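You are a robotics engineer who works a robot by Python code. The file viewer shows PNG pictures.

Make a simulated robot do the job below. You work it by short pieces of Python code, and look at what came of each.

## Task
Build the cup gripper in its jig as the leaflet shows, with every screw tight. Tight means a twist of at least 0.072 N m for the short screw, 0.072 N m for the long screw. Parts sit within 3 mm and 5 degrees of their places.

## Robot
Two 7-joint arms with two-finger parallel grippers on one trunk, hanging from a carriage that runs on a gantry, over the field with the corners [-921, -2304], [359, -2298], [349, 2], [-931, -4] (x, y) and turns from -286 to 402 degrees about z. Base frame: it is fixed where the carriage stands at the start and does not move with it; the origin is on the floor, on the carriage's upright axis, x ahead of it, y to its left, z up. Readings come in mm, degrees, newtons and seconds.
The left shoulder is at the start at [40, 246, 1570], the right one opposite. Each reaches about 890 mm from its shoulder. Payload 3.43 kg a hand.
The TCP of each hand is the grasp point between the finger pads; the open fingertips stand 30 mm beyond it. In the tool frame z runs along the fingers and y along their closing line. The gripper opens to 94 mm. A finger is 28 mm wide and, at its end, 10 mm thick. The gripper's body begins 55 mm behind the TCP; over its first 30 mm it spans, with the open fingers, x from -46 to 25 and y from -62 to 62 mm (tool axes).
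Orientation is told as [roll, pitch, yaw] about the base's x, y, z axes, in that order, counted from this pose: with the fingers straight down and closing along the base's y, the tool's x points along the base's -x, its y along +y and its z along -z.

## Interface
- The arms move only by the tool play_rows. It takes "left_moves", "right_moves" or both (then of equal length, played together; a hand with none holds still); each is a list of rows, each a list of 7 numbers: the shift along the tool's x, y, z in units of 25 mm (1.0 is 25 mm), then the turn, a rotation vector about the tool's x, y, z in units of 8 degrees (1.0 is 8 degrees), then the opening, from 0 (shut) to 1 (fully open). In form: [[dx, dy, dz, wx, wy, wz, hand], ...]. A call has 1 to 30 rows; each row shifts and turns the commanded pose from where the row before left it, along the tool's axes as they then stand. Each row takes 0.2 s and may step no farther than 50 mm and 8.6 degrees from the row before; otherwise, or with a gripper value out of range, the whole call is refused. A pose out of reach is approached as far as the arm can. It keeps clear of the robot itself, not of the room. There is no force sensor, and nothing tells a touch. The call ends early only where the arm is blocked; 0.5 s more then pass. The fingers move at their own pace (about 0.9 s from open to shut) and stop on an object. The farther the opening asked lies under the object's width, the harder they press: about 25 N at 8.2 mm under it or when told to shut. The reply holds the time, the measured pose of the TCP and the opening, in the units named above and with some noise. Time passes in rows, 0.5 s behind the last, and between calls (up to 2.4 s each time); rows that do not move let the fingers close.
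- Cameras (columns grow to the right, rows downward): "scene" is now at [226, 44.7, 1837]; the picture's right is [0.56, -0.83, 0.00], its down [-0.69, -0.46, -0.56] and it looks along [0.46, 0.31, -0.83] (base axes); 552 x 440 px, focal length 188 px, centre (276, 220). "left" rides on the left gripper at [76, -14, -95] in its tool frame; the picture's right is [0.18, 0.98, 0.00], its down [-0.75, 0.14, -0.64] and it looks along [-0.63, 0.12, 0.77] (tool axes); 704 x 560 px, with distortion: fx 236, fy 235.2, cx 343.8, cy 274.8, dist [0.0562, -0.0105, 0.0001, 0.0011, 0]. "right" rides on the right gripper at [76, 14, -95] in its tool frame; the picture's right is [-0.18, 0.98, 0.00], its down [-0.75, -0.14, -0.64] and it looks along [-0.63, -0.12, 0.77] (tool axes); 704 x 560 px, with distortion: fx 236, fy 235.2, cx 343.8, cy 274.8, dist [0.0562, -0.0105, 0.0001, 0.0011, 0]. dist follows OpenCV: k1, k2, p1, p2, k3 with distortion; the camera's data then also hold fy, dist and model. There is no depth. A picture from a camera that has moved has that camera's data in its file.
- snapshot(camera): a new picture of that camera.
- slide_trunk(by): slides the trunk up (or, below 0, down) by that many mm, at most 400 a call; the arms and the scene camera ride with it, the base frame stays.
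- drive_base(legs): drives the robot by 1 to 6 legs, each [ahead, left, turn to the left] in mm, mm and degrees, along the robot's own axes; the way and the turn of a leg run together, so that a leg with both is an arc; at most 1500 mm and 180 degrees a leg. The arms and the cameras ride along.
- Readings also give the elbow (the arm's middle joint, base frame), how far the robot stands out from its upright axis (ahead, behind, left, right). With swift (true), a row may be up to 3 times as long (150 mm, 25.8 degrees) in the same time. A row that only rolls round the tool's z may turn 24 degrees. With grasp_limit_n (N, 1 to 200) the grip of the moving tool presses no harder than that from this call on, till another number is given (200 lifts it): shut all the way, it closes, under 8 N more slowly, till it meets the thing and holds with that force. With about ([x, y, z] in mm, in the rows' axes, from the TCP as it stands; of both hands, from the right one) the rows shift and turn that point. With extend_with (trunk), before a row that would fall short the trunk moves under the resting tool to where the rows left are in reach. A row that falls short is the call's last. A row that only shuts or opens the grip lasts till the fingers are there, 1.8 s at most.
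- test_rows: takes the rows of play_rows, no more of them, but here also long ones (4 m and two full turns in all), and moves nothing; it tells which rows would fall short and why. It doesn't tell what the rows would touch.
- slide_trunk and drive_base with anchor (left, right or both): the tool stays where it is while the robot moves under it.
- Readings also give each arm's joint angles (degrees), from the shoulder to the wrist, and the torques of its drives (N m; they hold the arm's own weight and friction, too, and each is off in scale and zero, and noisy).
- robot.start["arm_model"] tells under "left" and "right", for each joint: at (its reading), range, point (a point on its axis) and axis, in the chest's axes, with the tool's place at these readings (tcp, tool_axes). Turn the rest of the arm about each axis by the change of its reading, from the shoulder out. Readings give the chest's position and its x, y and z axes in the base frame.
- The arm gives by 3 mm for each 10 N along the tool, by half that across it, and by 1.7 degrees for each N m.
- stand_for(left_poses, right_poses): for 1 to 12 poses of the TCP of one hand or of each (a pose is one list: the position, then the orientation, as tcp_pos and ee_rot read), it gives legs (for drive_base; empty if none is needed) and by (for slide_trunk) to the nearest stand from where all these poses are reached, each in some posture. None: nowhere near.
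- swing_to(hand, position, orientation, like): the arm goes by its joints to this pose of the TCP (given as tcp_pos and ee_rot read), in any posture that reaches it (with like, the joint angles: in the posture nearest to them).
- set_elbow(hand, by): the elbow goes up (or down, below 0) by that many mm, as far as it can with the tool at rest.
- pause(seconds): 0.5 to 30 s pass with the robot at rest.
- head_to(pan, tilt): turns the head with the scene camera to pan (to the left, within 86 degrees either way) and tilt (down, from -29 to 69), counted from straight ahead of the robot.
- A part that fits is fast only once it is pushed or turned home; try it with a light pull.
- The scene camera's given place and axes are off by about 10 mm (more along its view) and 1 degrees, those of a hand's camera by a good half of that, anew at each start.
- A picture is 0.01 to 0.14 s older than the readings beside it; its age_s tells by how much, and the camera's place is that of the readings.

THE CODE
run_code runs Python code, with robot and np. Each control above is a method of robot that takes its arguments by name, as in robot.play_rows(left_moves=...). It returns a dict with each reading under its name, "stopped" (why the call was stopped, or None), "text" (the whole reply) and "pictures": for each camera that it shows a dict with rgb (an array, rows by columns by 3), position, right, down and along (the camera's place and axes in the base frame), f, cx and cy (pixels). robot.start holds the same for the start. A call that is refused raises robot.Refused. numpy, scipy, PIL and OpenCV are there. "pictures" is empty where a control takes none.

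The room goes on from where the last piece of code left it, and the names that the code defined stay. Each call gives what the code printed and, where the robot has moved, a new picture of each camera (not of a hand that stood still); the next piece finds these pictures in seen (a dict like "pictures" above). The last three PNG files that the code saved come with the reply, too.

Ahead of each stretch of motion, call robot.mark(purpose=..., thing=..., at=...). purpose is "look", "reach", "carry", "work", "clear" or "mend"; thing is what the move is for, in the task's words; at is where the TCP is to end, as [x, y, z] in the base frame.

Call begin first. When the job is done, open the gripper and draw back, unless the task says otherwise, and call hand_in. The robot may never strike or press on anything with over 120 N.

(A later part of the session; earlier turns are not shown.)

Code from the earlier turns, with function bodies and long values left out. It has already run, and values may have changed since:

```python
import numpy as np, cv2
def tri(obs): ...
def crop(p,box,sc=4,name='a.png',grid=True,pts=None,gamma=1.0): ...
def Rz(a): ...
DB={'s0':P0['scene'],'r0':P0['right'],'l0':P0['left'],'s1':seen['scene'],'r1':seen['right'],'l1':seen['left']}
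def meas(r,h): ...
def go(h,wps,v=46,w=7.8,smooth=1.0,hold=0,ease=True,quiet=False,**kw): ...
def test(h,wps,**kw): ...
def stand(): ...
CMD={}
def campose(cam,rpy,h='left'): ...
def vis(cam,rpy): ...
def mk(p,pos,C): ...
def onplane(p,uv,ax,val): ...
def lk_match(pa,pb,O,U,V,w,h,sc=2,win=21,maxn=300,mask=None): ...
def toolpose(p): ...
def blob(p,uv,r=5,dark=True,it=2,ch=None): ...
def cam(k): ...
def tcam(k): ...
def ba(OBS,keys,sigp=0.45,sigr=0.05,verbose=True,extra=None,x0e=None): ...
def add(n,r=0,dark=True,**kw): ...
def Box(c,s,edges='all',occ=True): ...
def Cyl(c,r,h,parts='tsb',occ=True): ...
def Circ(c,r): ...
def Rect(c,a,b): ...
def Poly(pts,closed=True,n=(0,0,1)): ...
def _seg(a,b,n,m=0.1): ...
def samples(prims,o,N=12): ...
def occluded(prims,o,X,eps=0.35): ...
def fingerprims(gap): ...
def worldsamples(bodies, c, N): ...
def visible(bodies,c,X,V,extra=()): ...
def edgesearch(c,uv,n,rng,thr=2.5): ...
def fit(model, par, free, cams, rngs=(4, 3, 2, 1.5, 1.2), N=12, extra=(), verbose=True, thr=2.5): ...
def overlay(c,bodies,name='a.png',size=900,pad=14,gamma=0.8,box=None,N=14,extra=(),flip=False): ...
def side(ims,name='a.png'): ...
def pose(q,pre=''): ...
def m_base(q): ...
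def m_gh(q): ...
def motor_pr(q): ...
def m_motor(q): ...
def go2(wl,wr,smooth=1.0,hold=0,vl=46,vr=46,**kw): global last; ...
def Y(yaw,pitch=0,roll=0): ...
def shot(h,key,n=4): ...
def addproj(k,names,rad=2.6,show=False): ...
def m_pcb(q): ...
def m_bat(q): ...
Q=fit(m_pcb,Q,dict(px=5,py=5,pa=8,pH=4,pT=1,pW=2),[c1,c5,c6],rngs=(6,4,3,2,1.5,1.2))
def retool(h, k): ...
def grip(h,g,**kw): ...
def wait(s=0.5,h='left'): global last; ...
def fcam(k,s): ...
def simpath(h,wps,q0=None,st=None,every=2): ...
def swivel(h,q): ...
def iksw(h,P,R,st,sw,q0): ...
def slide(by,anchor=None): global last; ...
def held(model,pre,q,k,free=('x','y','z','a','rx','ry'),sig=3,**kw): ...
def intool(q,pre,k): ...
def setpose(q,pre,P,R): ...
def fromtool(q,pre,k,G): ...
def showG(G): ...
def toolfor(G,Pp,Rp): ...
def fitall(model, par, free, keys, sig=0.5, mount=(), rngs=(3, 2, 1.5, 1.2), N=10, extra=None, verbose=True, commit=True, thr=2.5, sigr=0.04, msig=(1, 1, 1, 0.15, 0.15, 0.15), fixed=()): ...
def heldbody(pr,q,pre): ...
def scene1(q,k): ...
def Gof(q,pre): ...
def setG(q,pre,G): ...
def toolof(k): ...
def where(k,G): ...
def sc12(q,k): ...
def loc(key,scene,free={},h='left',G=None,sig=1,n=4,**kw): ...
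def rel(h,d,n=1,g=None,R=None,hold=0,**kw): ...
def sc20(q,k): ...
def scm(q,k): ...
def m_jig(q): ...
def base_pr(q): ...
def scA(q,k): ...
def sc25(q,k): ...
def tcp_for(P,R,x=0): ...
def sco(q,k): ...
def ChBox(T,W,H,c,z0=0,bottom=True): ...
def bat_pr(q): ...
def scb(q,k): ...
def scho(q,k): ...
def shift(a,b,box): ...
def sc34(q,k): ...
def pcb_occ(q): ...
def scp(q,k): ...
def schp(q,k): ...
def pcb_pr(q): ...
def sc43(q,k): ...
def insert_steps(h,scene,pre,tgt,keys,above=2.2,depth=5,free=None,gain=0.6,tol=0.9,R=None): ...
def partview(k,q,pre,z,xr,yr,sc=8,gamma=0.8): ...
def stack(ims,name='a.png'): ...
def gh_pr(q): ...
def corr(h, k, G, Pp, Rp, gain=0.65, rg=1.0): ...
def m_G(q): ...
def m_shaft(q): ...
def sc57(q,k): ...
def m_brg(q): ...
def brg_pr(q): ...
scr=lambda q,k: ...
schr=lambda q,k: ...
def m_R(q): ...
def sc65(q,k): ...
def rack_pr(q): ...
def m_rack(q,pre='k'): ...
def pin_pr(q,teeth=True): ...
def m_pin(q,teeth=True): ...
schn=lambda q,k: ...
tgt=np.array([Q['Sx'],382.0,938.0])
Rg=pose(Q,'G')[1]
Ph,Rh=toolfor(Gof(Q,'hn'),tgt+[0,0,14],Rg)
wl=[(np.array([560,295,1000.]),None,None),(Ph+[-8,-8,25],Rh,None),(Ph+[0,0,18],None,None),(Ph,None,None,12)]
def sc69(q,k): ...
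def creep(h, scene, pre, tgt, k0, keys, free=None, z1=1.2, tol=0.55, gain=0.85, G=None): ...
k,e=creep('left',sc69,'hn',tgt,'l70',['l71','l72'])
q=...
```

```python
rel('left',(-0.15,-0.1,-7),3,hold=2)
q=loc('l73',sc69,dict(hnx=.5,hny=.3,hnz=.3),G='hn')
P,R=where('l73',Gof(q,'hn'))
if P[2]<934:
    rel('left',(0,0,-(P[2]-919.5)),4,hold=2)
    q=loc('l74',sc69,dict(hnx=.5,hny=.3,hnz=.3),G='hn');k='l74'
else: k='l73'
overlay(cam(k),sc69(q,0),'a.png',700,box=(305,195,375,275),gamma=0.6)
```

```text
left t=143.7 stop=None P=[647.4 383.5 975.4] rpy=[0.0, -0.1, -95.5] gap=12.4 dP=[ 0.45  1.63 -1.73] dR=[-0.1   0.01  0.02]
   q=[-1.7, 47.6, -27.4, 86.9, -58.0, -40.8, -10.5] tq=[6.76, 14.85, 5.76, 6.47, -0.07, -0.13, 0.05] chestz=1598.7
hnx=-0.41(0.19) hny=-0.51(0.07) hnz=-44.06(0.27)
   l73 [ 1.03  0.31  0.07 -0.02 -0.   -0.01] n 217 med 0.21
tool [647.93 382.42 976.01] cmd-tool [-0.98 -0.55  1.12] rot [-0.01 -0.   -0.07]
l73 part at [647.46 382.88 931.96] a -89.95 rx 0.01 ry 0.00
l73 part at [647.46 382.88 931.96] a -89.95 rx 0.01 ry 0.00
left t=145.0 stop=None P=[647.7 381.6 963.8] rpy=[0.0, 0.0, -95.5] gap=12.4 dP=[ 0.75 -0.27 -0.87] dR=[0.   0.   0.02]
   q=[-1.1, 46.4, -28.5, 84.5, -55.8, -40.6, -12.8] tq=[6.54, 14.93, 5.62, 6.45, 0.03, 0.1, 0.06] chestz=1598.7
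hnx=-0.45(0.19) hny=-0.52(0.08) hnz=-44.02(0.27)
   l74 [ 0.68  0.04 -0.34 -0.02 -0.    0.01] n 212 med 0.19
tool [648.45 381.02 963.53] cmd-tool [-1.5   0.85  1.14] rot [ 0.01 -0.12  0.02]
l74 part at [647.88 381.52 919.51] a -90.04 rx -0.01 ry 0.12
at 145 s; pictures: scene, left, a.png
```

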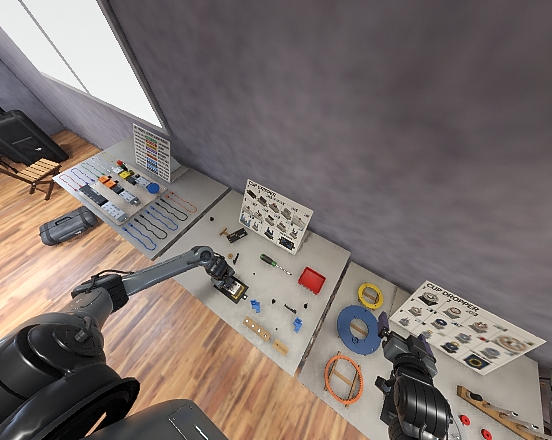

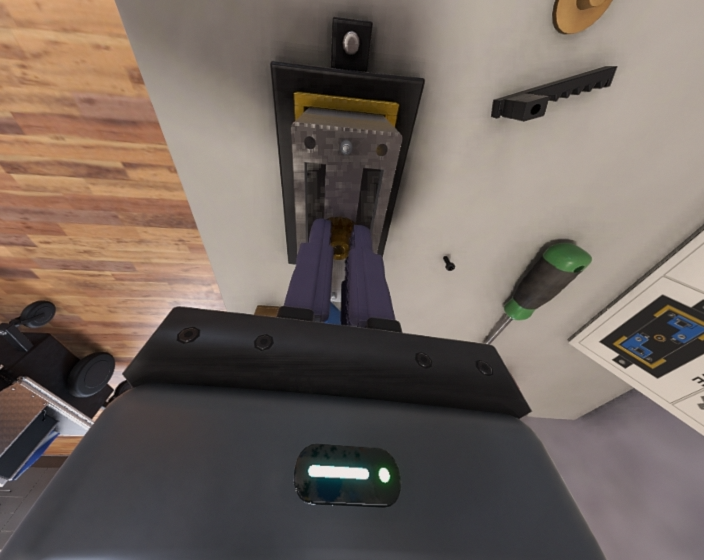

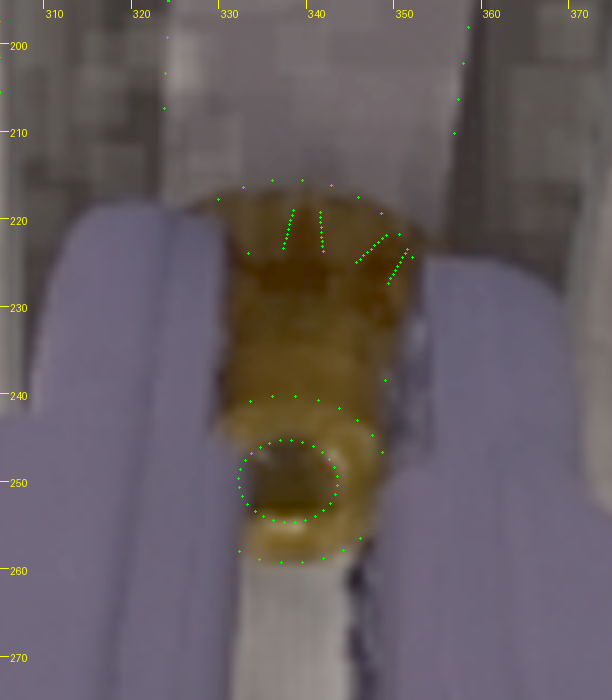

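```python
rel('left',(0,0,-4),2,hold=2)
q=loc('l75',sc69,dict(hnx=.5,hny=.3,hnz=.3),G='hn')
robot.mark(purpose='clear',thing='pinion (brass gear)',at=(CMD['left'][0]+[0,0,40]).tolist())
rel('left',(0,0,2),1,g=26,hold=3,quiet=True)
go('left',[(CMD['left'][0]+[0,0,38],None,None,25)],hold=2)
Q.update(Nx=647.5,Ny=382.0,Nz=918.2,Na=0)
def m_N(q): return [(pin_pr(q),*pose(q,'N'))]
def sc76(q,k): return m_jig(q)+m_G(q)+m_N(q)
q=loc('l76',sc76,dict(Gx=.5,Gy=.5,Ga=.3,Nx=.5,Ny=.3,Nz=1,Na=4),rngs=(2,1.5,1.2,1))
side([overlay(cam('l76'),sc76(q,0),None,700,box=(305,185,375,255),gamma=0.6),partview('l76',q,'G',q['Nz']+9-q['Gz'],(-24,24),(-24,24),14,0.6)])
```

```text
left t=145.9 stop=None P=[648.8 381.8 962.9] rpy=[-0.1, -0.1, -95.5] gap=12.4 dP=[ 1.85 -0.07  2.23] dR=[-0.09  0.11  0.02]
   q=[-1.0, 46.3, -28.5, 84.2, -55.8, -40.5, -13.0] tq=[5.87, 13.79, 4.81, 4.27, 0.62, -0.2, 0.06] chestz=1598.8
hnx=-0.44(0.19) hny=-0.61(0.08) hnz=-44.06(0.27)
   l75 [ 0.29  0.44  0.16  0.01  0.   -0.01] n 209 med 0.20
tool [648.88 381.67 963.17] cmd-tool [-1.93  0.2  -2.5 ] rot [ 0.12 -0.01 -0.06]
l75 part at [648.3  382.07 919.11] a -89.96 rx -0.12 ry 0.01
left t=147.9 stop=None P=[648.1 380.6 999.8] rpy=[-0.1, -0.1, -95.6] gap=26.2 dP=[ 1.15 -1.27 -0.87] dR=[-0.09  0.11 -0.08]
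   q=[-2.0, 49.4, -25.7, 91.3, -62.8, -41.1, -5.6] tq=[7.13, 14.16, 5.69, 5.72, -0.11, 0.1, 0.0] chestz=1598.7
Gx=647.62(0.16) Gy=381.91(0.09) Ga=-89.88(0.07) Nx=647.52(0.16) Ny=381.88(0.23) Nz=919.36(0.52) Na=0.46(0.22)
   l76 [ 0.7   0.54  0.6  -0.   -0.   -0.01] n 375 med 0.15
tool [ 648.59  381.34 1000.52] cmd-tool [-1.64  0.53  0.15] rot [ 0.03 -0.12 -0.06]
at 148 s; pictures: scene, left, a.png
```

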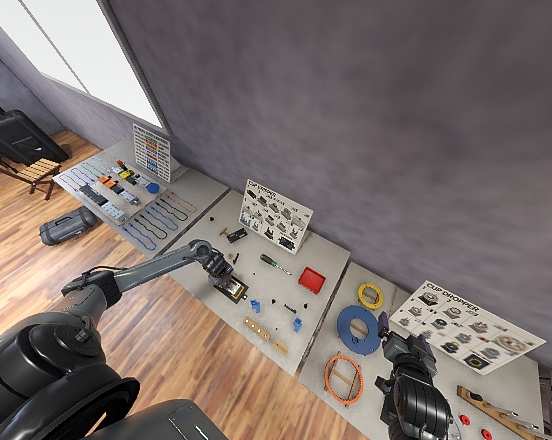

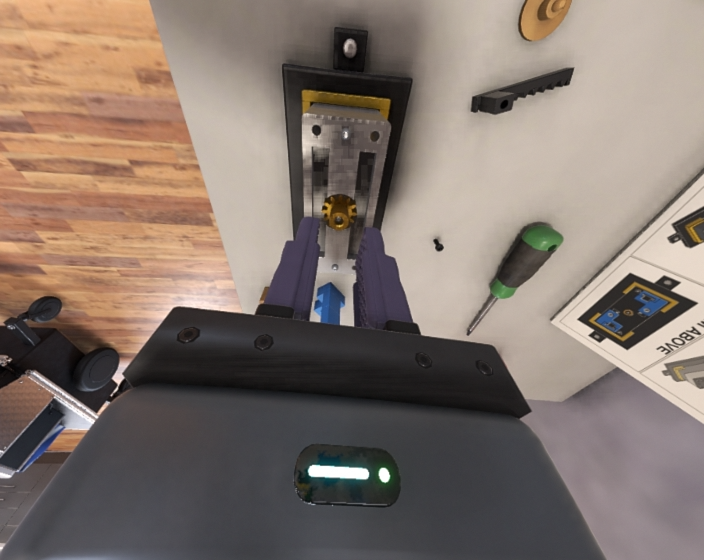

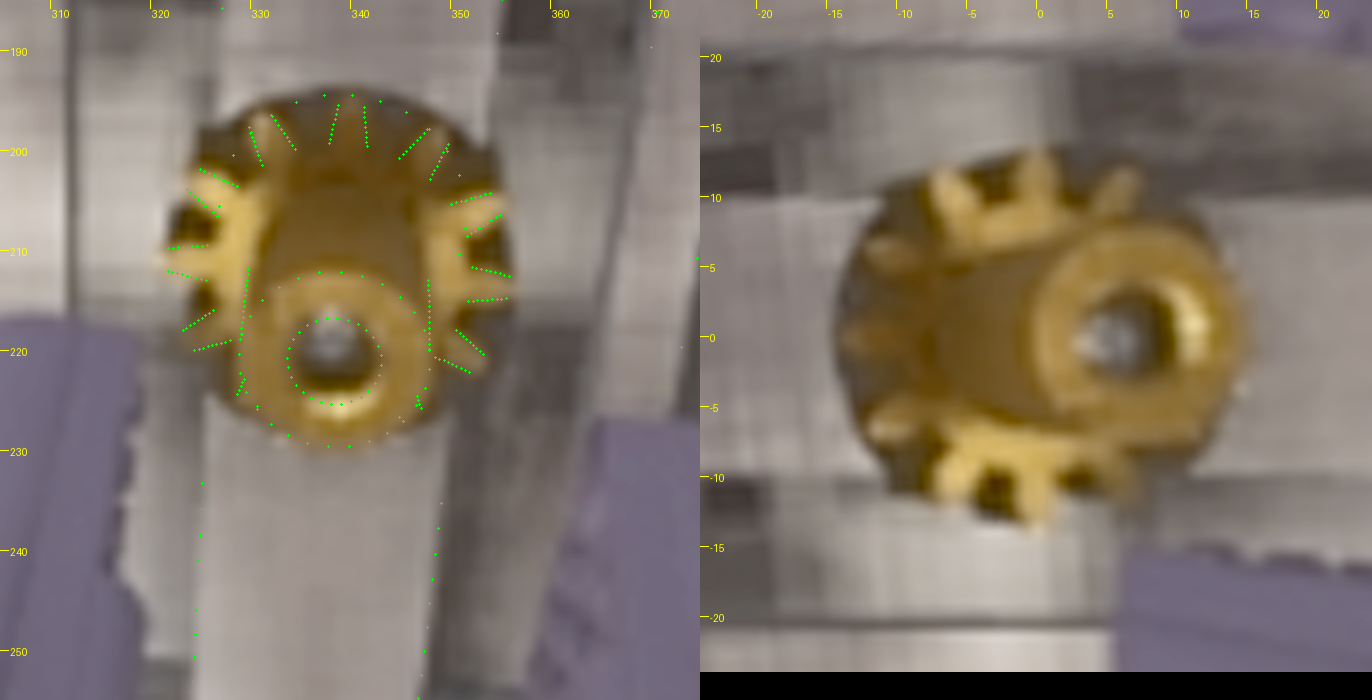

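```python
Q.update({k:v for k,v in q.items() if k!='_tool'});retool('left','l76')
Q.update(k2x=730,k2y=41.5,k2z=848.5,k2a=90)
q=fitall(lambda q,k:m_rack(q,'k2'),Q,dict(k2x=3,k2y=3,k2a=4),['l1','r0','r1'],fixed=['l1','r0','r1'],rngs=(4,3,2,1.5,1.2),verbose=0.5);Q.update(q)
side([overlay(cam(k),m_rack(Q,'k2'),None,500,gamma=.5) for k in('l1','r1')],'a.png')
Pg,Rg=pose(Q,'G')
TA=np.array([Q['kx'],Q['ky'],901.]);far=Pg+Rg@[-24,15.4,0];near=Pg+Rg@[24,-15.4,0];print(far,near)
up=[0,0,100]
for ys in ([-130,-161.45,-215,-270],[50,198.5,145,90]):
    print(ys);test('left',[((700,420,1000),Y(ys[0]),None),(TA+[0,0,40],Y(ys[1]),None),(TA,None,None),(TA+up,Y(ys[2]),None),((*far[:2],1000),Y(ys[3]),None),((*far[:2],970),None,None)])
print('A near');test('left',[(TA+[0,0,90],Y(-161.45),None),(TA,None,None),(TA+up,None,None),((*near[:2],1000),Y(-90),None),((*near[:2],970),None,None)])
print('B');test('left',[((730,42,1000),Y(-90),None),((730,42,901),None,None)])
test('left',[((700,200,1000),Y(0),None),((730,42,1000),Y(90),None),((730,42,901),None,None)])
```

```text
k2x=729.07(0.10) k2y=42.64(0.08) k2a=90.21(0.43)
[662.97 405.94 895.5 ] [632.27 357.88 895.5 ]
[-130, -161.45, -215, -270]
25 rows: every row is in reach
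[50, 198.5, 145, 90]
55 rows: every row is in reach
A near
24 rows: every row is in reach
B
11 rows: every row is in reach
27 rows: every row is in reach
at 148 s; pictures: scene, a.png
```

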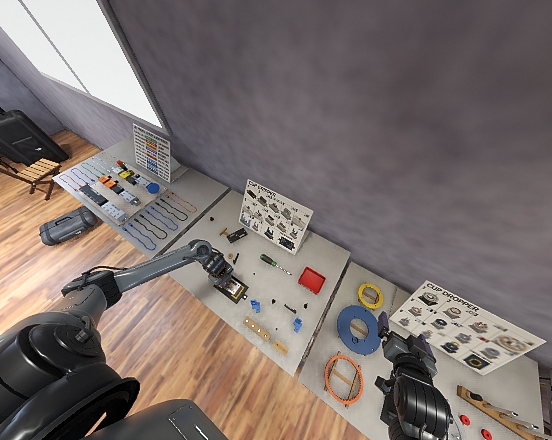

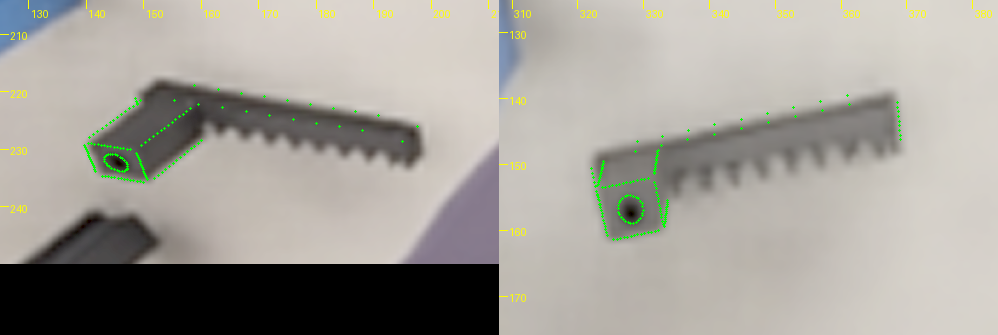

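```python
side([crop(DB['r1'],(265,85,320,160),11,None,gamma=.6),crop(DB['r1'],(425,0,545,75),8,None,gamma=.6)],'a.png')
side([crop(DB['l29'],(0,0,150,165),5,None,gamma=.6),crop(DB['l10'],(15,225,120,315),8,None,gamma=.6)],'b.png')
side([crop(DB['l1'],(55,160,150,240),8,None,gamma=.6),crop(DB['l68'],(385,255,470,350),8,None,gamma=.6)],'c.png')
```

```text
at 148 s; pictures: a.png, b.png, c.png
```

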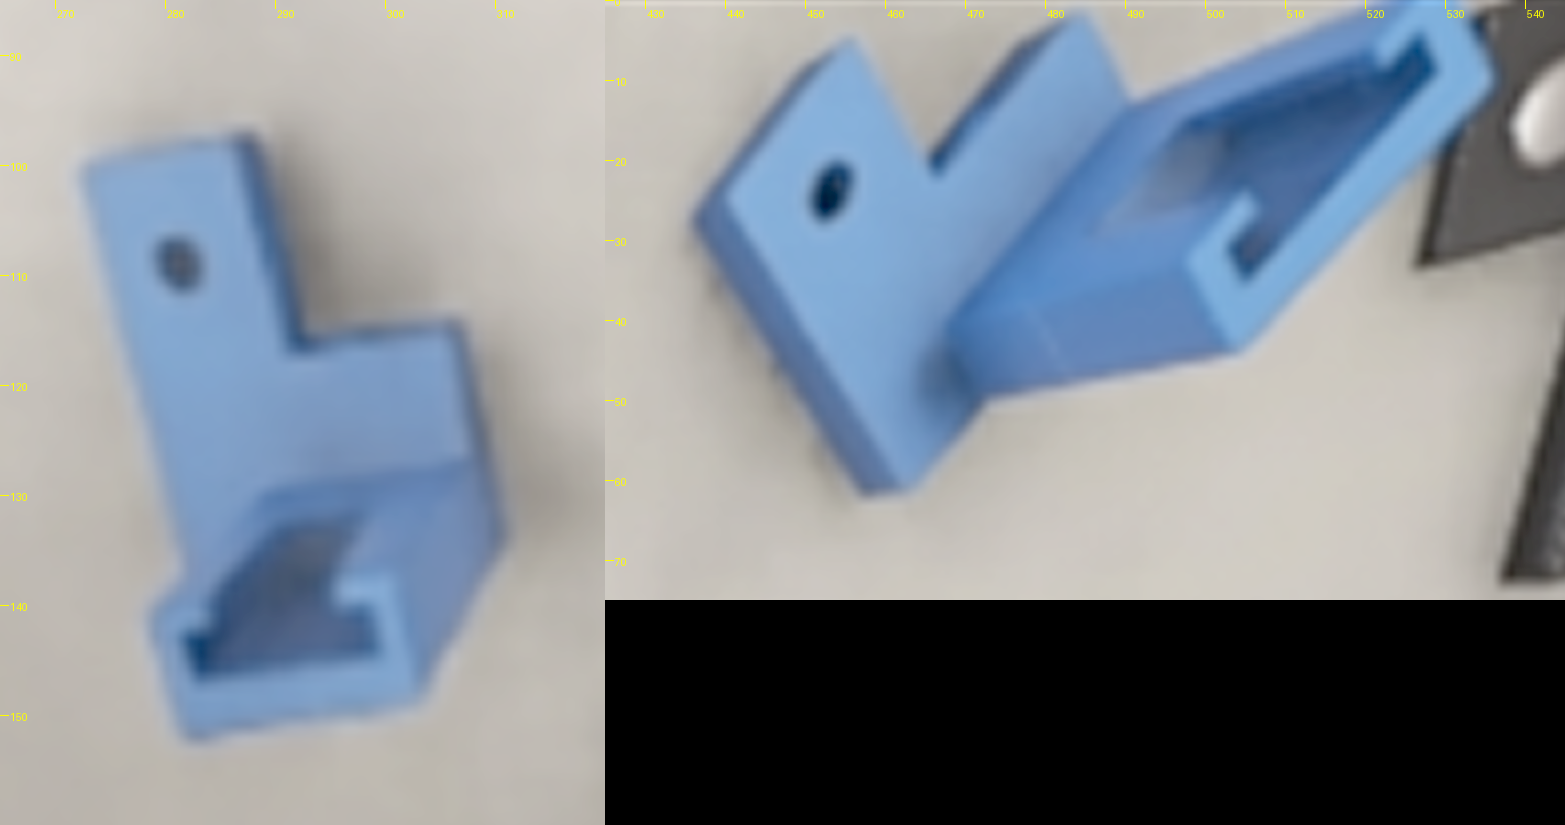

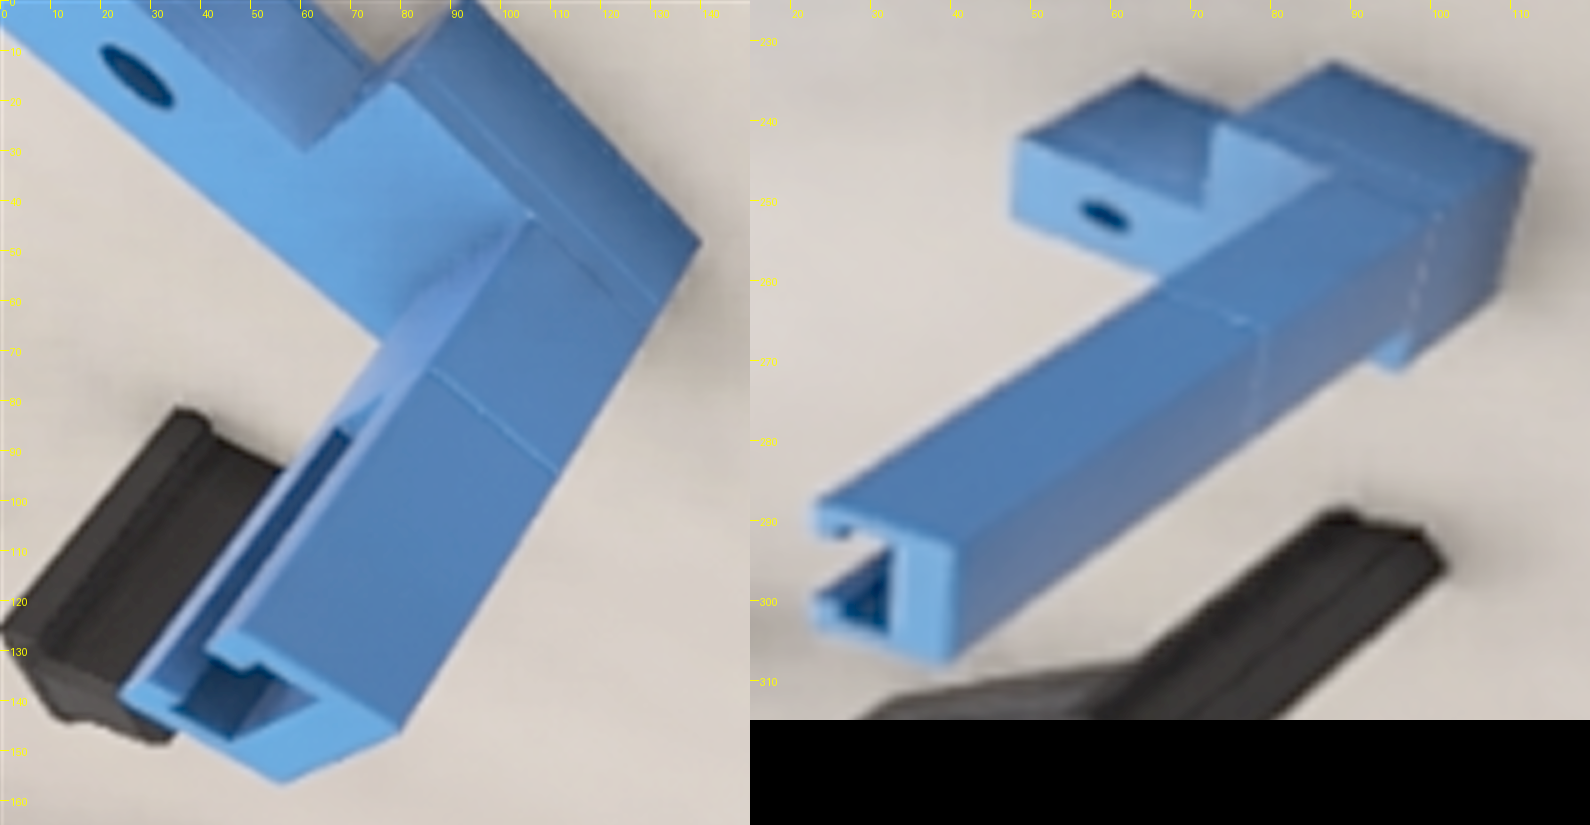

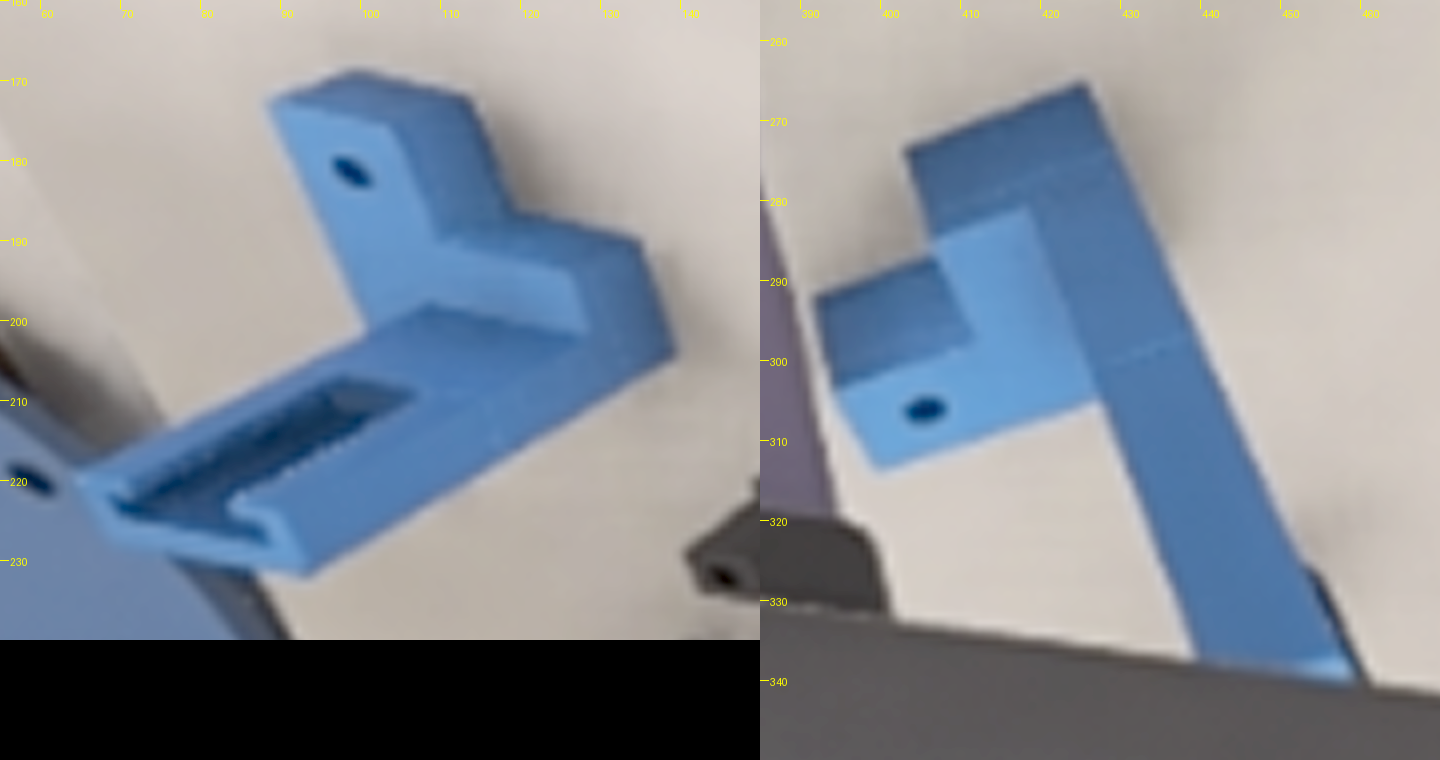

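```python
hA=tri([(cam('l29'),(27.5,15.5)),(cam('l10'),(59.3,252)),(cam('l68'),(405.7,306.2)),(cam('r1'),(453.3,23.7))]);print(hA)
tA=tri([(cam('l29'),(80,146)),(cam('l10'),(40.5,293.3)),(cam('r1'),(536,9.5))]);print(tA)
bA=tri([(cam('l29'),(140,48)),(cam('l10'),(112.7,244)),(cam('l68'),(425.7,265.3))]);print(bA)
hB=tri([(cam('l1'),(99,181.3)),(cam('r1'),(281.2,109))]);print(hB)
tB=tri([(cam('l1'),(93.3,232)),(cam('r1'),(303.7,148.7))]);print(tB)
def fin_pr(q):
    h=q['fh'];H=q['fH'];x0,x1,x2,x3=q['fx0'],q['fx1'],q['fx2'],q['fx3'];y0,y1,y2,y3=q['fy0'],q['fy1'],q['fy2'],q['fy3']
    def B(xa,xb,ya,yb,za,zb,e): return Box(((xa+xb)/2,(ya+yb)/2,(za+zb)/2),(xb-xa,yb-ya,zb-za),e)
    pr=[B(x0,x3,y2,y3,0,h,'none'),B(x0,x2,y0,y3,0,h,'none'),B(x0,x1,y0,y1,0,H,'none'),Circ((0,0,h),q['fr'])]
    pr.append(Poly([(x0,y1,h),(x0,y3,h),(x3,y3,h),(x3,y2,h),(x2,y2,h),(x2,y0,h),(x1,y0,h)],False))
    for a,b,n in[((x0,y0),(x0,y3),(-1,0,0)),((x0,y3),(x3,y3),(0,1,0)),((x3,y3),(x3,y2),(1,0,0)),((x3,y2),(x2,y2),(0,-1,0)),((x2,y2),(x2,y0),(1,0,0)),((x2,y0),(x0,y0),(0,-1,0))]:
        pr.append(Poly([(*a,0),(*b,0)],False,n))
    for (x,y),za,zb in[((x0,y0),0,H),((x1,y0),h,H),((x1,y1),h,H),((x0,y1),h,H),((x0,y3),0,h),((x3,y3),0,h),((x3,y2),0,h),((x2,y0),0,h)]:
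        pr.append(Poly([(x,y,za),(x,y,zb)],False,None))
    yc=(y0+y1)/2;a=q['fsw']/2;n=q['fsn']/2;s0=q['fs0'];s1=q['fs1']
    pr.append(Poly([(x1,y0,H),(x0,y0,H),(x0,y1,H),(x1,y1,H)],False))
    pr.append(Poly([(x1,yc-n,H),(s1,yc-n,H),(s1,yc-a,H),(s0,yc-a,H),(s0,yc+a,H),(s1,yc+a,H),(s1,yc+n,H),(x1,yc+n,H)],False))
    return pr
def m_fin(q,pre): return [(fin_pr(q),*pose(q,pre))]
angA=np.degrees(np.arctan2(*(bA[0]-hA[0])[1::-1]))-np.degrees(np.arctan2(-28,-35.5));print(angA,np.linalg.norm((bA[0]-hA[0])[:2]))
Q.update(fAx=hA[0][0],fAy=hA[0][1],fAz=848.4,fAa=angA,fBx=hB[0][0],fBy=hB[0][1],fBz=848.4,fBa=180,fh=hA[0][2]-848.4,fH=tA[0][2]-848.4,fx0=-35.5,fx1=-23,fx2=-11.5,fx3=10,fy0=-28,fy1=-3,fy2=-8.5,fy3=9,fr=2.6,fsw=19,fsn=12,fs0=-31,fs1=-25.5)
def scf(q,k): return m_fin(q,'fA')+(m_fin(q,'fB') if k in('l1','r0','r1') else [])
ks=['l1','r0','r1','l10','l25','l29','l68','l66']
q=fitall(scf,Q,dict(fAx=1,fAy=1,fAa=3,fBx=1,fBy=1,fBa=3,fAz=.5,fBz=.5,fh=1,fH=2,fx0=2,fx1=2,fx2=2,fx3=2,fy0=2,fy1=2,fy2=2,fy3=2,fr=.3,fsw=2,fsn=2,fs0=1,fs1=1),ks,sig=0.5,commit=False,rngs=(6,4,3,2,1.5,1.2))
Q.update(q)
side([overlay(cam(k),m_fin(Q,p),None,520,gamma=.6) for k,p in(('l29','fA'),('r1','fA'),('l1','fB'))],'a.png')
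```

```text
(array([635.78, 196.62, 865.67]), [array([-0. , -0.5]), array([-0.1, -0.1]), array([0.9, 0.1]), array([-0.2, -0.7])])
(array([644.32, 240.06, 932.83]), [array([0.8, 0.3]), array([-0.2,  0.1]), array([-0.2, -0.2])])
(array([644.7 , 238.85, 847.22]), [array([-0.6, -0.5]), array([-0.1, -0.4]), array([0.8, 0.1])])
(array([670.16,  -4.96, 864.  ]), [array([-0., -0.]), array([0., 0.])])
(array([704.66,  22.41, 932.5 ]), [array([0.3, 0.3]), array([-0.3, -0.3])])
219.80779965525568 43.16202838844619
fAx=636.21(0.22) fAy=196.70(0.23) fAa=218.92(0.10) fBx=669.80(0.25) fBy=-4.14(0.32) fBa=177.57(0.21) fAz=847.90(0.26) fBz=848.19(0.31) fh=17.83(0.10) fH=85.07(0.12) fx0=-33.82(0.08) fx1=-22.05(0.08) fx2=-10.01(0.07) fx3=9.87(0.08) fy0=-28.37(0.09) fy1=-2.72(0.11) fy2=-9.08(0.10) fy3=8.85(0.10) fr=2.52(0.04) fsw=19.50(0.12) fsn=12.64(0.12) fs0=-28.90(0.08) fs1=-24.45(0.08)
   l1 [-0.38  0.03  0.83 -0.04  0.   -0.02] n 294 med 0.11
   r0 [ 0.4  -0.21 -0.01  0.02 -0.01 -0.02] n 262 med 0.14
   r1 [-0.37  0.39 -0.35 -0.01  0.    0.03] n 330 med 0.14
   l10 [-0.08  0.22 -0.24  0.01  0.02 -0.  ] n 159 med 0.14
   l25 [-0.68 -0.7  -0.07  0.    0.01 -0.01] n 67 med 0.13
   l29 [-0.5  -0.44  0.   -0.    0.01 -0.01] n 133 med 0.14
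   l68 [ 1.05  0.3   0.33  0.   -0.01  0.01] n 54 med 0.12
   l66 [ 0.56  0.19  0.22 -0.   -0.    0.01] n 15 med 0.03
at 148 s; pictures: a.png
```

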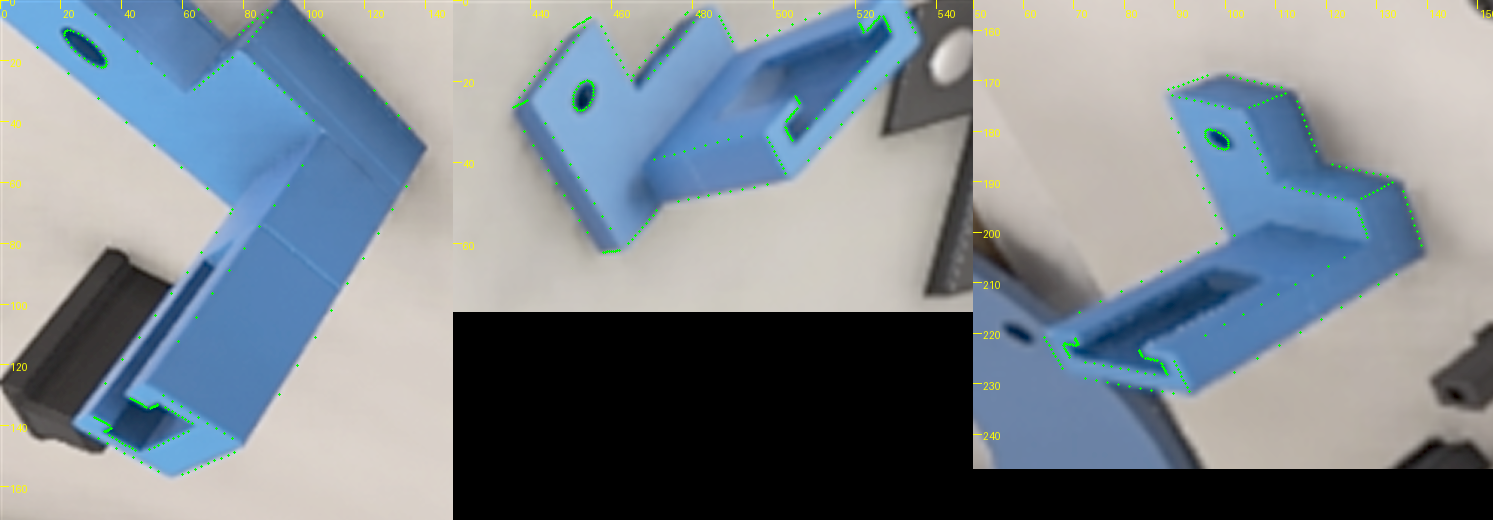

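```python
RK=Y(Q['ka']-180);KT=Q['kz']+Q['kH']
Tg=tcp_for((Q['kx'],Q['ky'],KT-13),RK)
robot.mark(purpose='reach',thing='first rack',at=Tg.tolist())
wl=[(Tg+[-15,-10,85],RK,20),(Tg+[0,0,55],None,None),(Tg+[0,0,25],None,None,20)]
go('left',wl,hold=3)
sck=lambda q,k:m_rack(q)
q=loc('l77',sck,sig=0.8)
overlay(cam('l77'),m_rack(Q),'a.png',900,gamma=.6)
```

```text
left t=151.0 stop=None P=[758.9 452.  927.4] rpy=[0.0, 0.0, -161.6] gap=20.2 dP=[-0.67 -0.28  0.37] dR=[ 0.    0.   -0.15]
   q=[28.4, 39.0, -49.7, 43.6, -51.5, -23.0, -92.0] tq=[12.13, 13.98, 4.67, 3.58, 0.04, -0.1, 0.07] chestz=1598.7

   l77 [ 0.29 -0.93  0.22  0.    0.   -0.01] n 103 med 0.12
tool [758.69 450.95 927.41] cmd-tool [ 0.88  1.33 -0.38] rot [-0.09 -0.05  0.09]
at 151 s; pictures: scene, left, a.png
```

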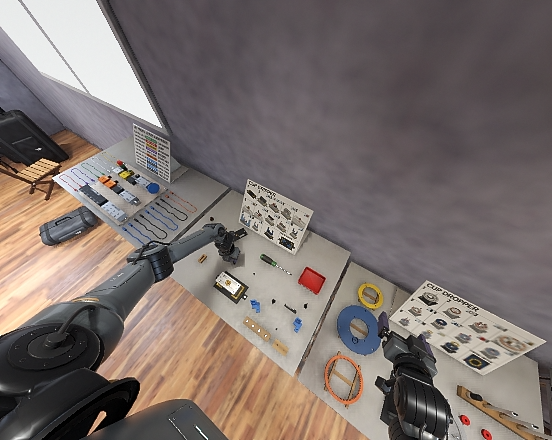

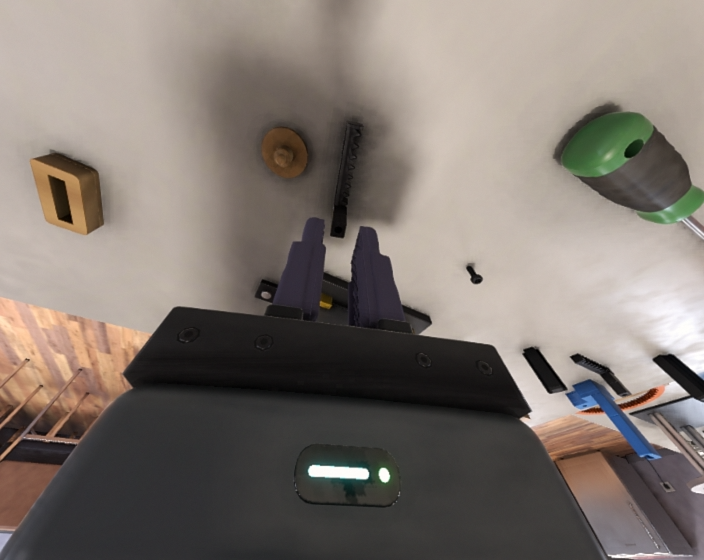

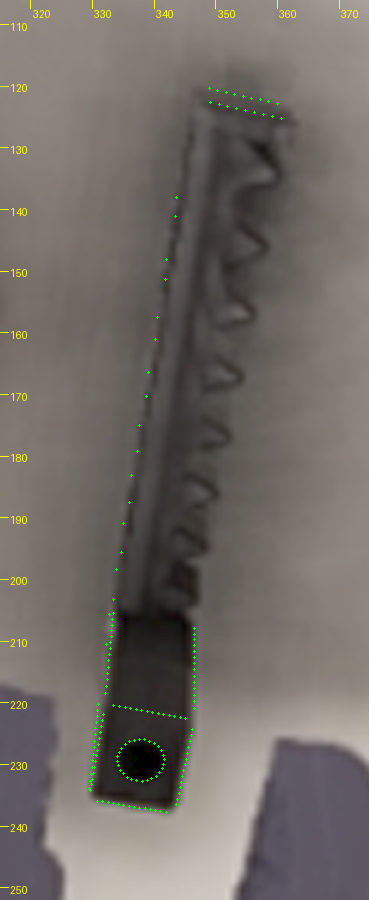

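```python
_rp=rack_pr
def rack_pr(q):
    pr=_rp(q);h=q['kh'];pr[2]['c'][1]=2.2;pr[2]['s'][1]=5.6
    for i in range(7):
        x=24+(i-1.5)*2*np.pi
        pr+=[Poly([(x-q['ktr'],-0.9,h),(x-q['ktt'],-4.8,h)],False),Poly([(x+q['ktr'],-0.9,h),(x+q['ktt'],-4.8,h)],False)]
    return pr
Q.update(ktr=1.9,ktt=0.5)
q=fitall(sck,Q,dict(ktr=.5,ktt=.5,kx=.3,ky=.3,ka=.2),['l12','l32','l45','l76','l77'],rngs=(1.5,1.2,1),verbose=0.5,fixed=['l12','l45','l76']);Q.update(q)
retool('left','l77')
Tg=tcp_for((Q['kx'],Q['ky'],KT-13),RK)
go('left',[(Tg,RK,None,12)],hold=4)
q=loc('l78',sck,sig=0.8,rngs=(2,1.5,1.2,1));G=intool(Q,'k','l78');showG(G)
grip('left',0,quiet=True);wait(0.5)
robot.mark(purpose='carry',thing='first rack',at=[*near[:2],972])
go('left',[(CMD['left'][0]+[0,0,45],None,None,30)],quiet=True,hold=1)
shot('left','l79');setG(Q,'hk',G);Q.update(hkrx=0,hkry=0,hky=-0.5)
schk=lambda q,k:[heldbody(rack_pr(q),q,'hk')]
q=fitall(schk,Q,dict(hkx=1,hky=1,hka=1,hkry=1),['l79'],verbose=0.5,rngs=(2,1.5,1.2,1))
side([overlay(cam('l78'),m_rack(Q),None,900,gamma=.6,pad=20),overlay(cam('l79'),schk(dict(q,_tool=toolof('l79')),0),None,900,gamma=.6,pad=20)])
```

```text
ktr=1.77(0.06) ktt=0.77(0.06) kx=760.05(0.02) ky=453.04(0.02) ka=18.59(0.08)
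left t=152.7 stop=None P=[761.1 453.1 901.6] rpy=[0.0, 0.0, -161.5] gap=20.2 dP=[ 0.93  0.42 -0.43] dR=[ 0.    0.   -0.05]
   q=[31.2, 33.5, -51.7, 31.4, -47.8, -19.3, -97.9] tq=[12.71, 12.55, 3.55, 2.81, -0.04, -0.01, 0.05] chestz=1598.7

   l78 [ 0.64 -0.37  0.12  0.    0.    0.  ] n 186 med 0.27
tool [760.61 452.26 902.14] cmd-tool [-0.44  0.42 -0.11] rot [-0.1  -0.08  0.13]
in tool [-0.24 -0.8  53.53] [  -0.12   -0.05 -179.83]
left t=154.2 stop=None P=[759.4 454.  901.5] rpy=[0.4, 0.1, -161.4] gap=9.2 dP=[-0.77  1.32 -0.53] dR=[-0.35 -0.22  0.05]
   q=[30.9, 33.8, -51.5, 31.7, -47.7, -18.7, -98.0] tq=[12.93, 12.04, 3.54, 2.55, 0.03, -0.03, 0.04] chestz=1598.7
hkx=0.34(0.12) hky=-0.54(0.14) hka=-180.35(0.25) hkry=-0.58(0.37)
at 155 s; pictures: scene, left, a.png
```

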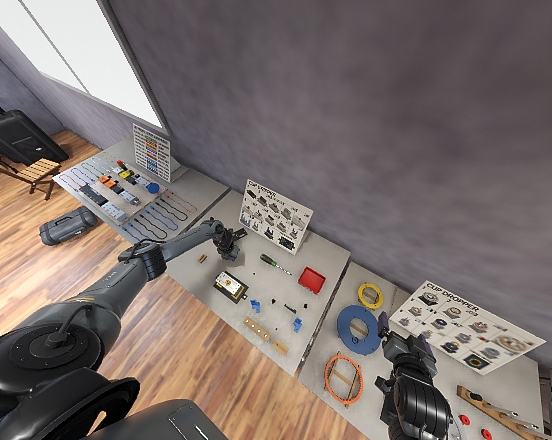

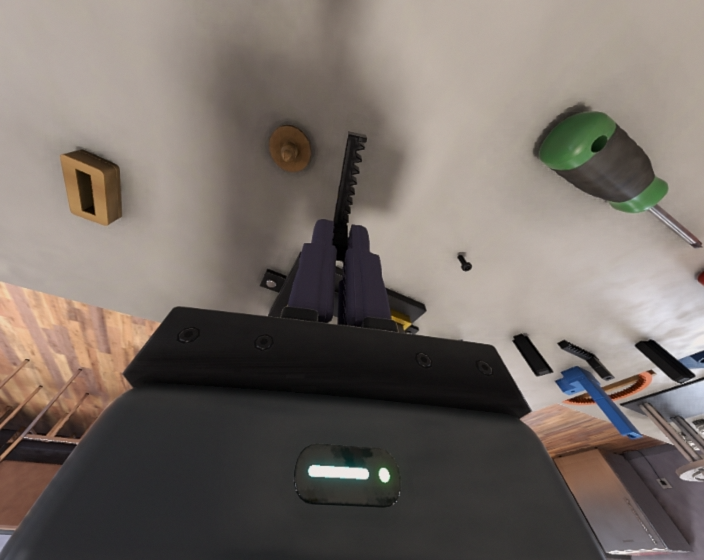

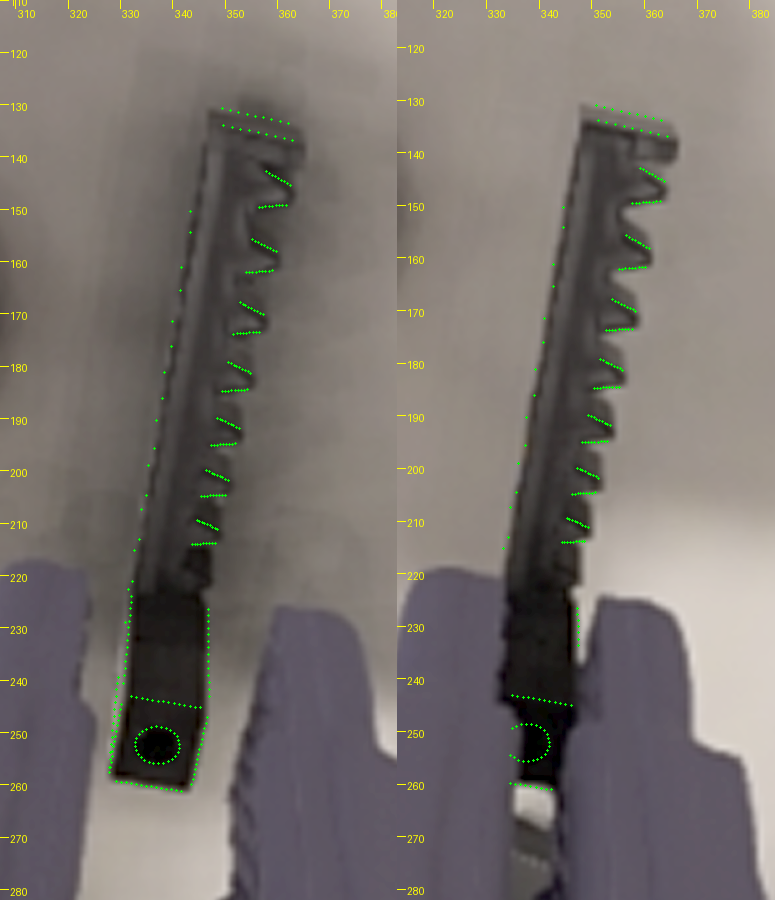

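```python
Q.update(hkx=0.3,hky=-0.53,hka=-180.25,hkry=0,hkrx=0)
Pg,Rg=pose(Q,'G');GT=Pg[2]+Q['gH']
tgt=Pg+Rg@[24,-15.5,Q['gH']];Rtg=Rg@Rz(180)
Ph,Rh=toolfor(Gof(Q,'hk'),tgt+[0,0,11],Rtg)
wl=[(CMD['left'][0]+[-10,-5,75],None,None),(Ph+[3,3,30],Rh,None),(Ph+[0,0,18],None,None),(Ph,None,None,12)]
r=test('left',wl);go('left',wl,hold=4)
def sc80(q,k): return m_jig(q)+m_G(q)+m_N(q)+[heldbody(rack_pr(q),q,'hk')]
q=loc('l80',sc80,dict(hkx=.15,hky=.15,hka=.2),G='hk',rngs=(2.5,1.5,1.2,1));print(tgt)
overlay(cam('l80'),sc80(q,0),'a.png',1200,gamma=.7)
```

```text
14 rows: every row is in reach
left t=158.8 stop=None P=[631.5 359.3 993.4] rpy=[0.2, 0.0, -90.0] gap=9.2 dP=[-1.2   1.12  0.52] dR=[ 0.   -0.2  -0.37]
   q=[-4.2, 48.8, -27.4, 94.3, -60.1, -43.3, 1.1] tq=[6.38, 14.51, 5.58, 6.58, -0.08, -0.02, 0.04] chestz=1598.2
hkx=0.20(0.03) hky=-0.48(0.08) hka=-180.36(0.14)
   l80 [ 0.17  0.24 -0.22 -0.03 -0.04  0.03] n 514 med 0.20
tool [631.71 359.14 992.92] cmd-tool [ 0.98 -0.95 -0.04] rot [-0.03  0.29  0.32]
l80 part at [631.51 358.96 939.38] a 89.70 rx 0.03 ry -0.29
[632.17 357.88 928.34]
at 159 s; pictures: scene, left, a.png
```

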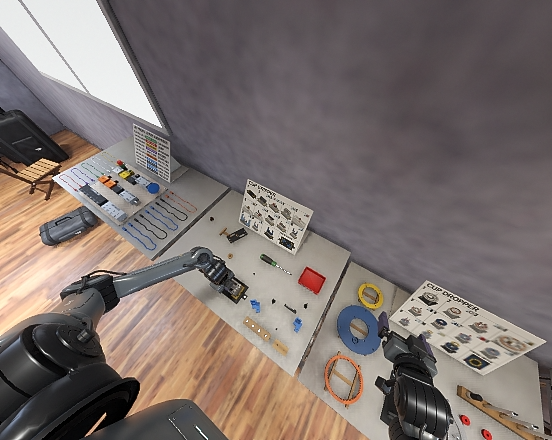

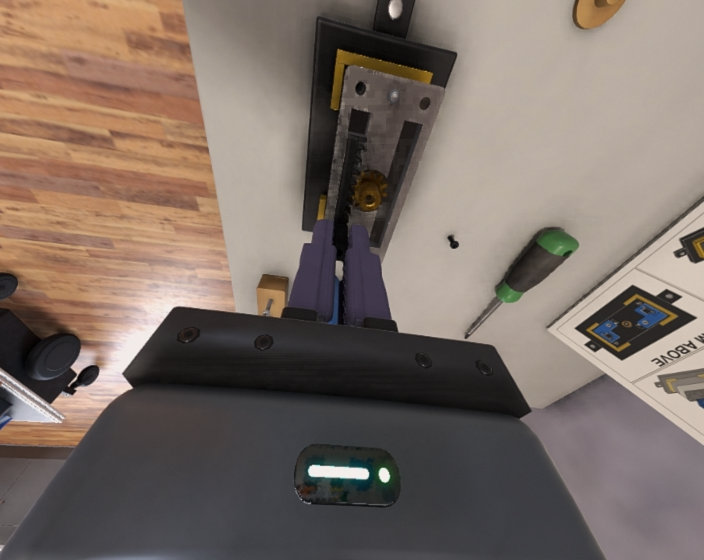

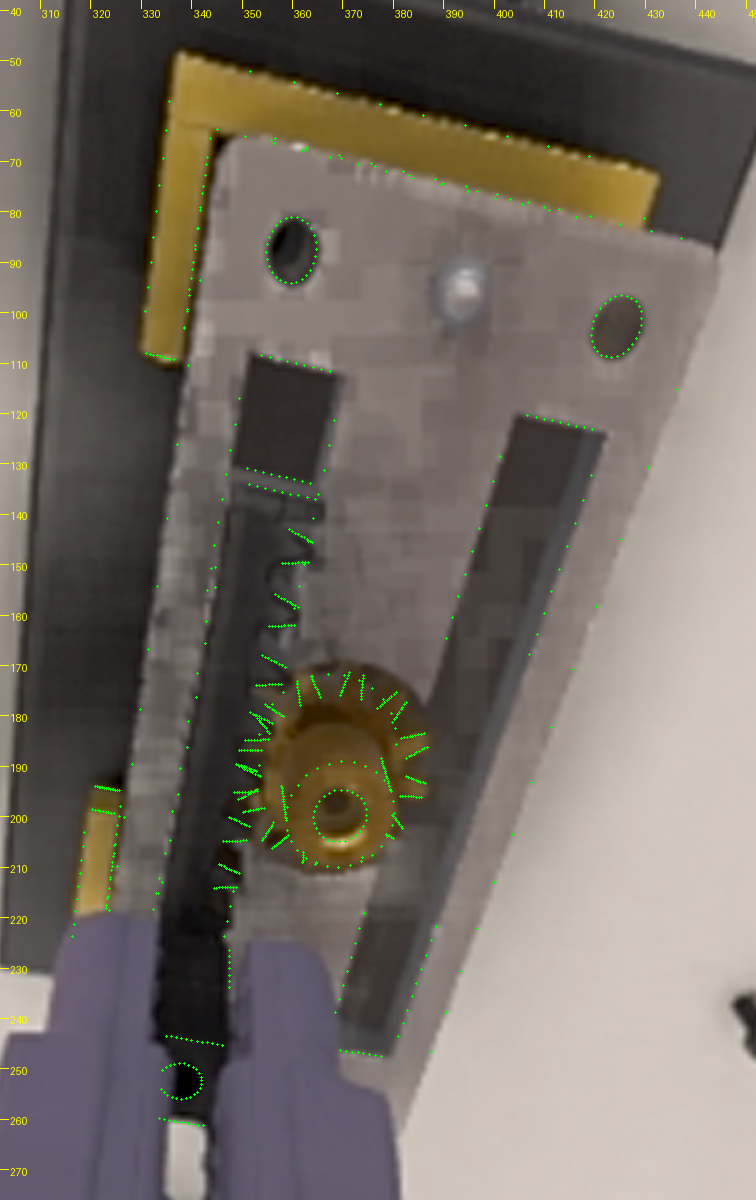

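```python
Q.update(hkx=0.25,hky=-0.5,hka=-180.33)
d,Rn=corr('left','l80',Gof(Q,'hk'),tgt+[0,0,2.5],Rtg,gain=0.75);print(d)
rel('left',d,3,R=Rn,hold=3,quiet=True)
fk_=dict(hkx=.1,hky=.1,hka=.1)
q=loc('l81',sc80,fk_,rngs=(2.5,1.5,1.2,1));P,R=where('l81',Gof(q,'hk'));print('err',tgt-P)
overlay(cam('l81'),sc80(q,0),'a.png',1000,gamma=.5,box=(320,105,420,235))
```

```text
[ 0.78 -0.74 -8.54]
hkx=0.22(0.04) hky=-0.49(0.06) hka=-180.33(0.09)
   l81 [ 0.43 -0.14 -0.13  0.01 -0.04  0.06] n 486 med 0.23
tool [633.23 358.5  983.43] cmd-tool [ 0.25 -1.06  0.91] rot [-0.06  0.45  0.24]
l81 part at [632.9  358.3  929.89] a 90.19 rx 0.04 ry -0.17
err [-0.73 -0.42 -1.55]
at 160 s; pictures: scene, left, a.png
```

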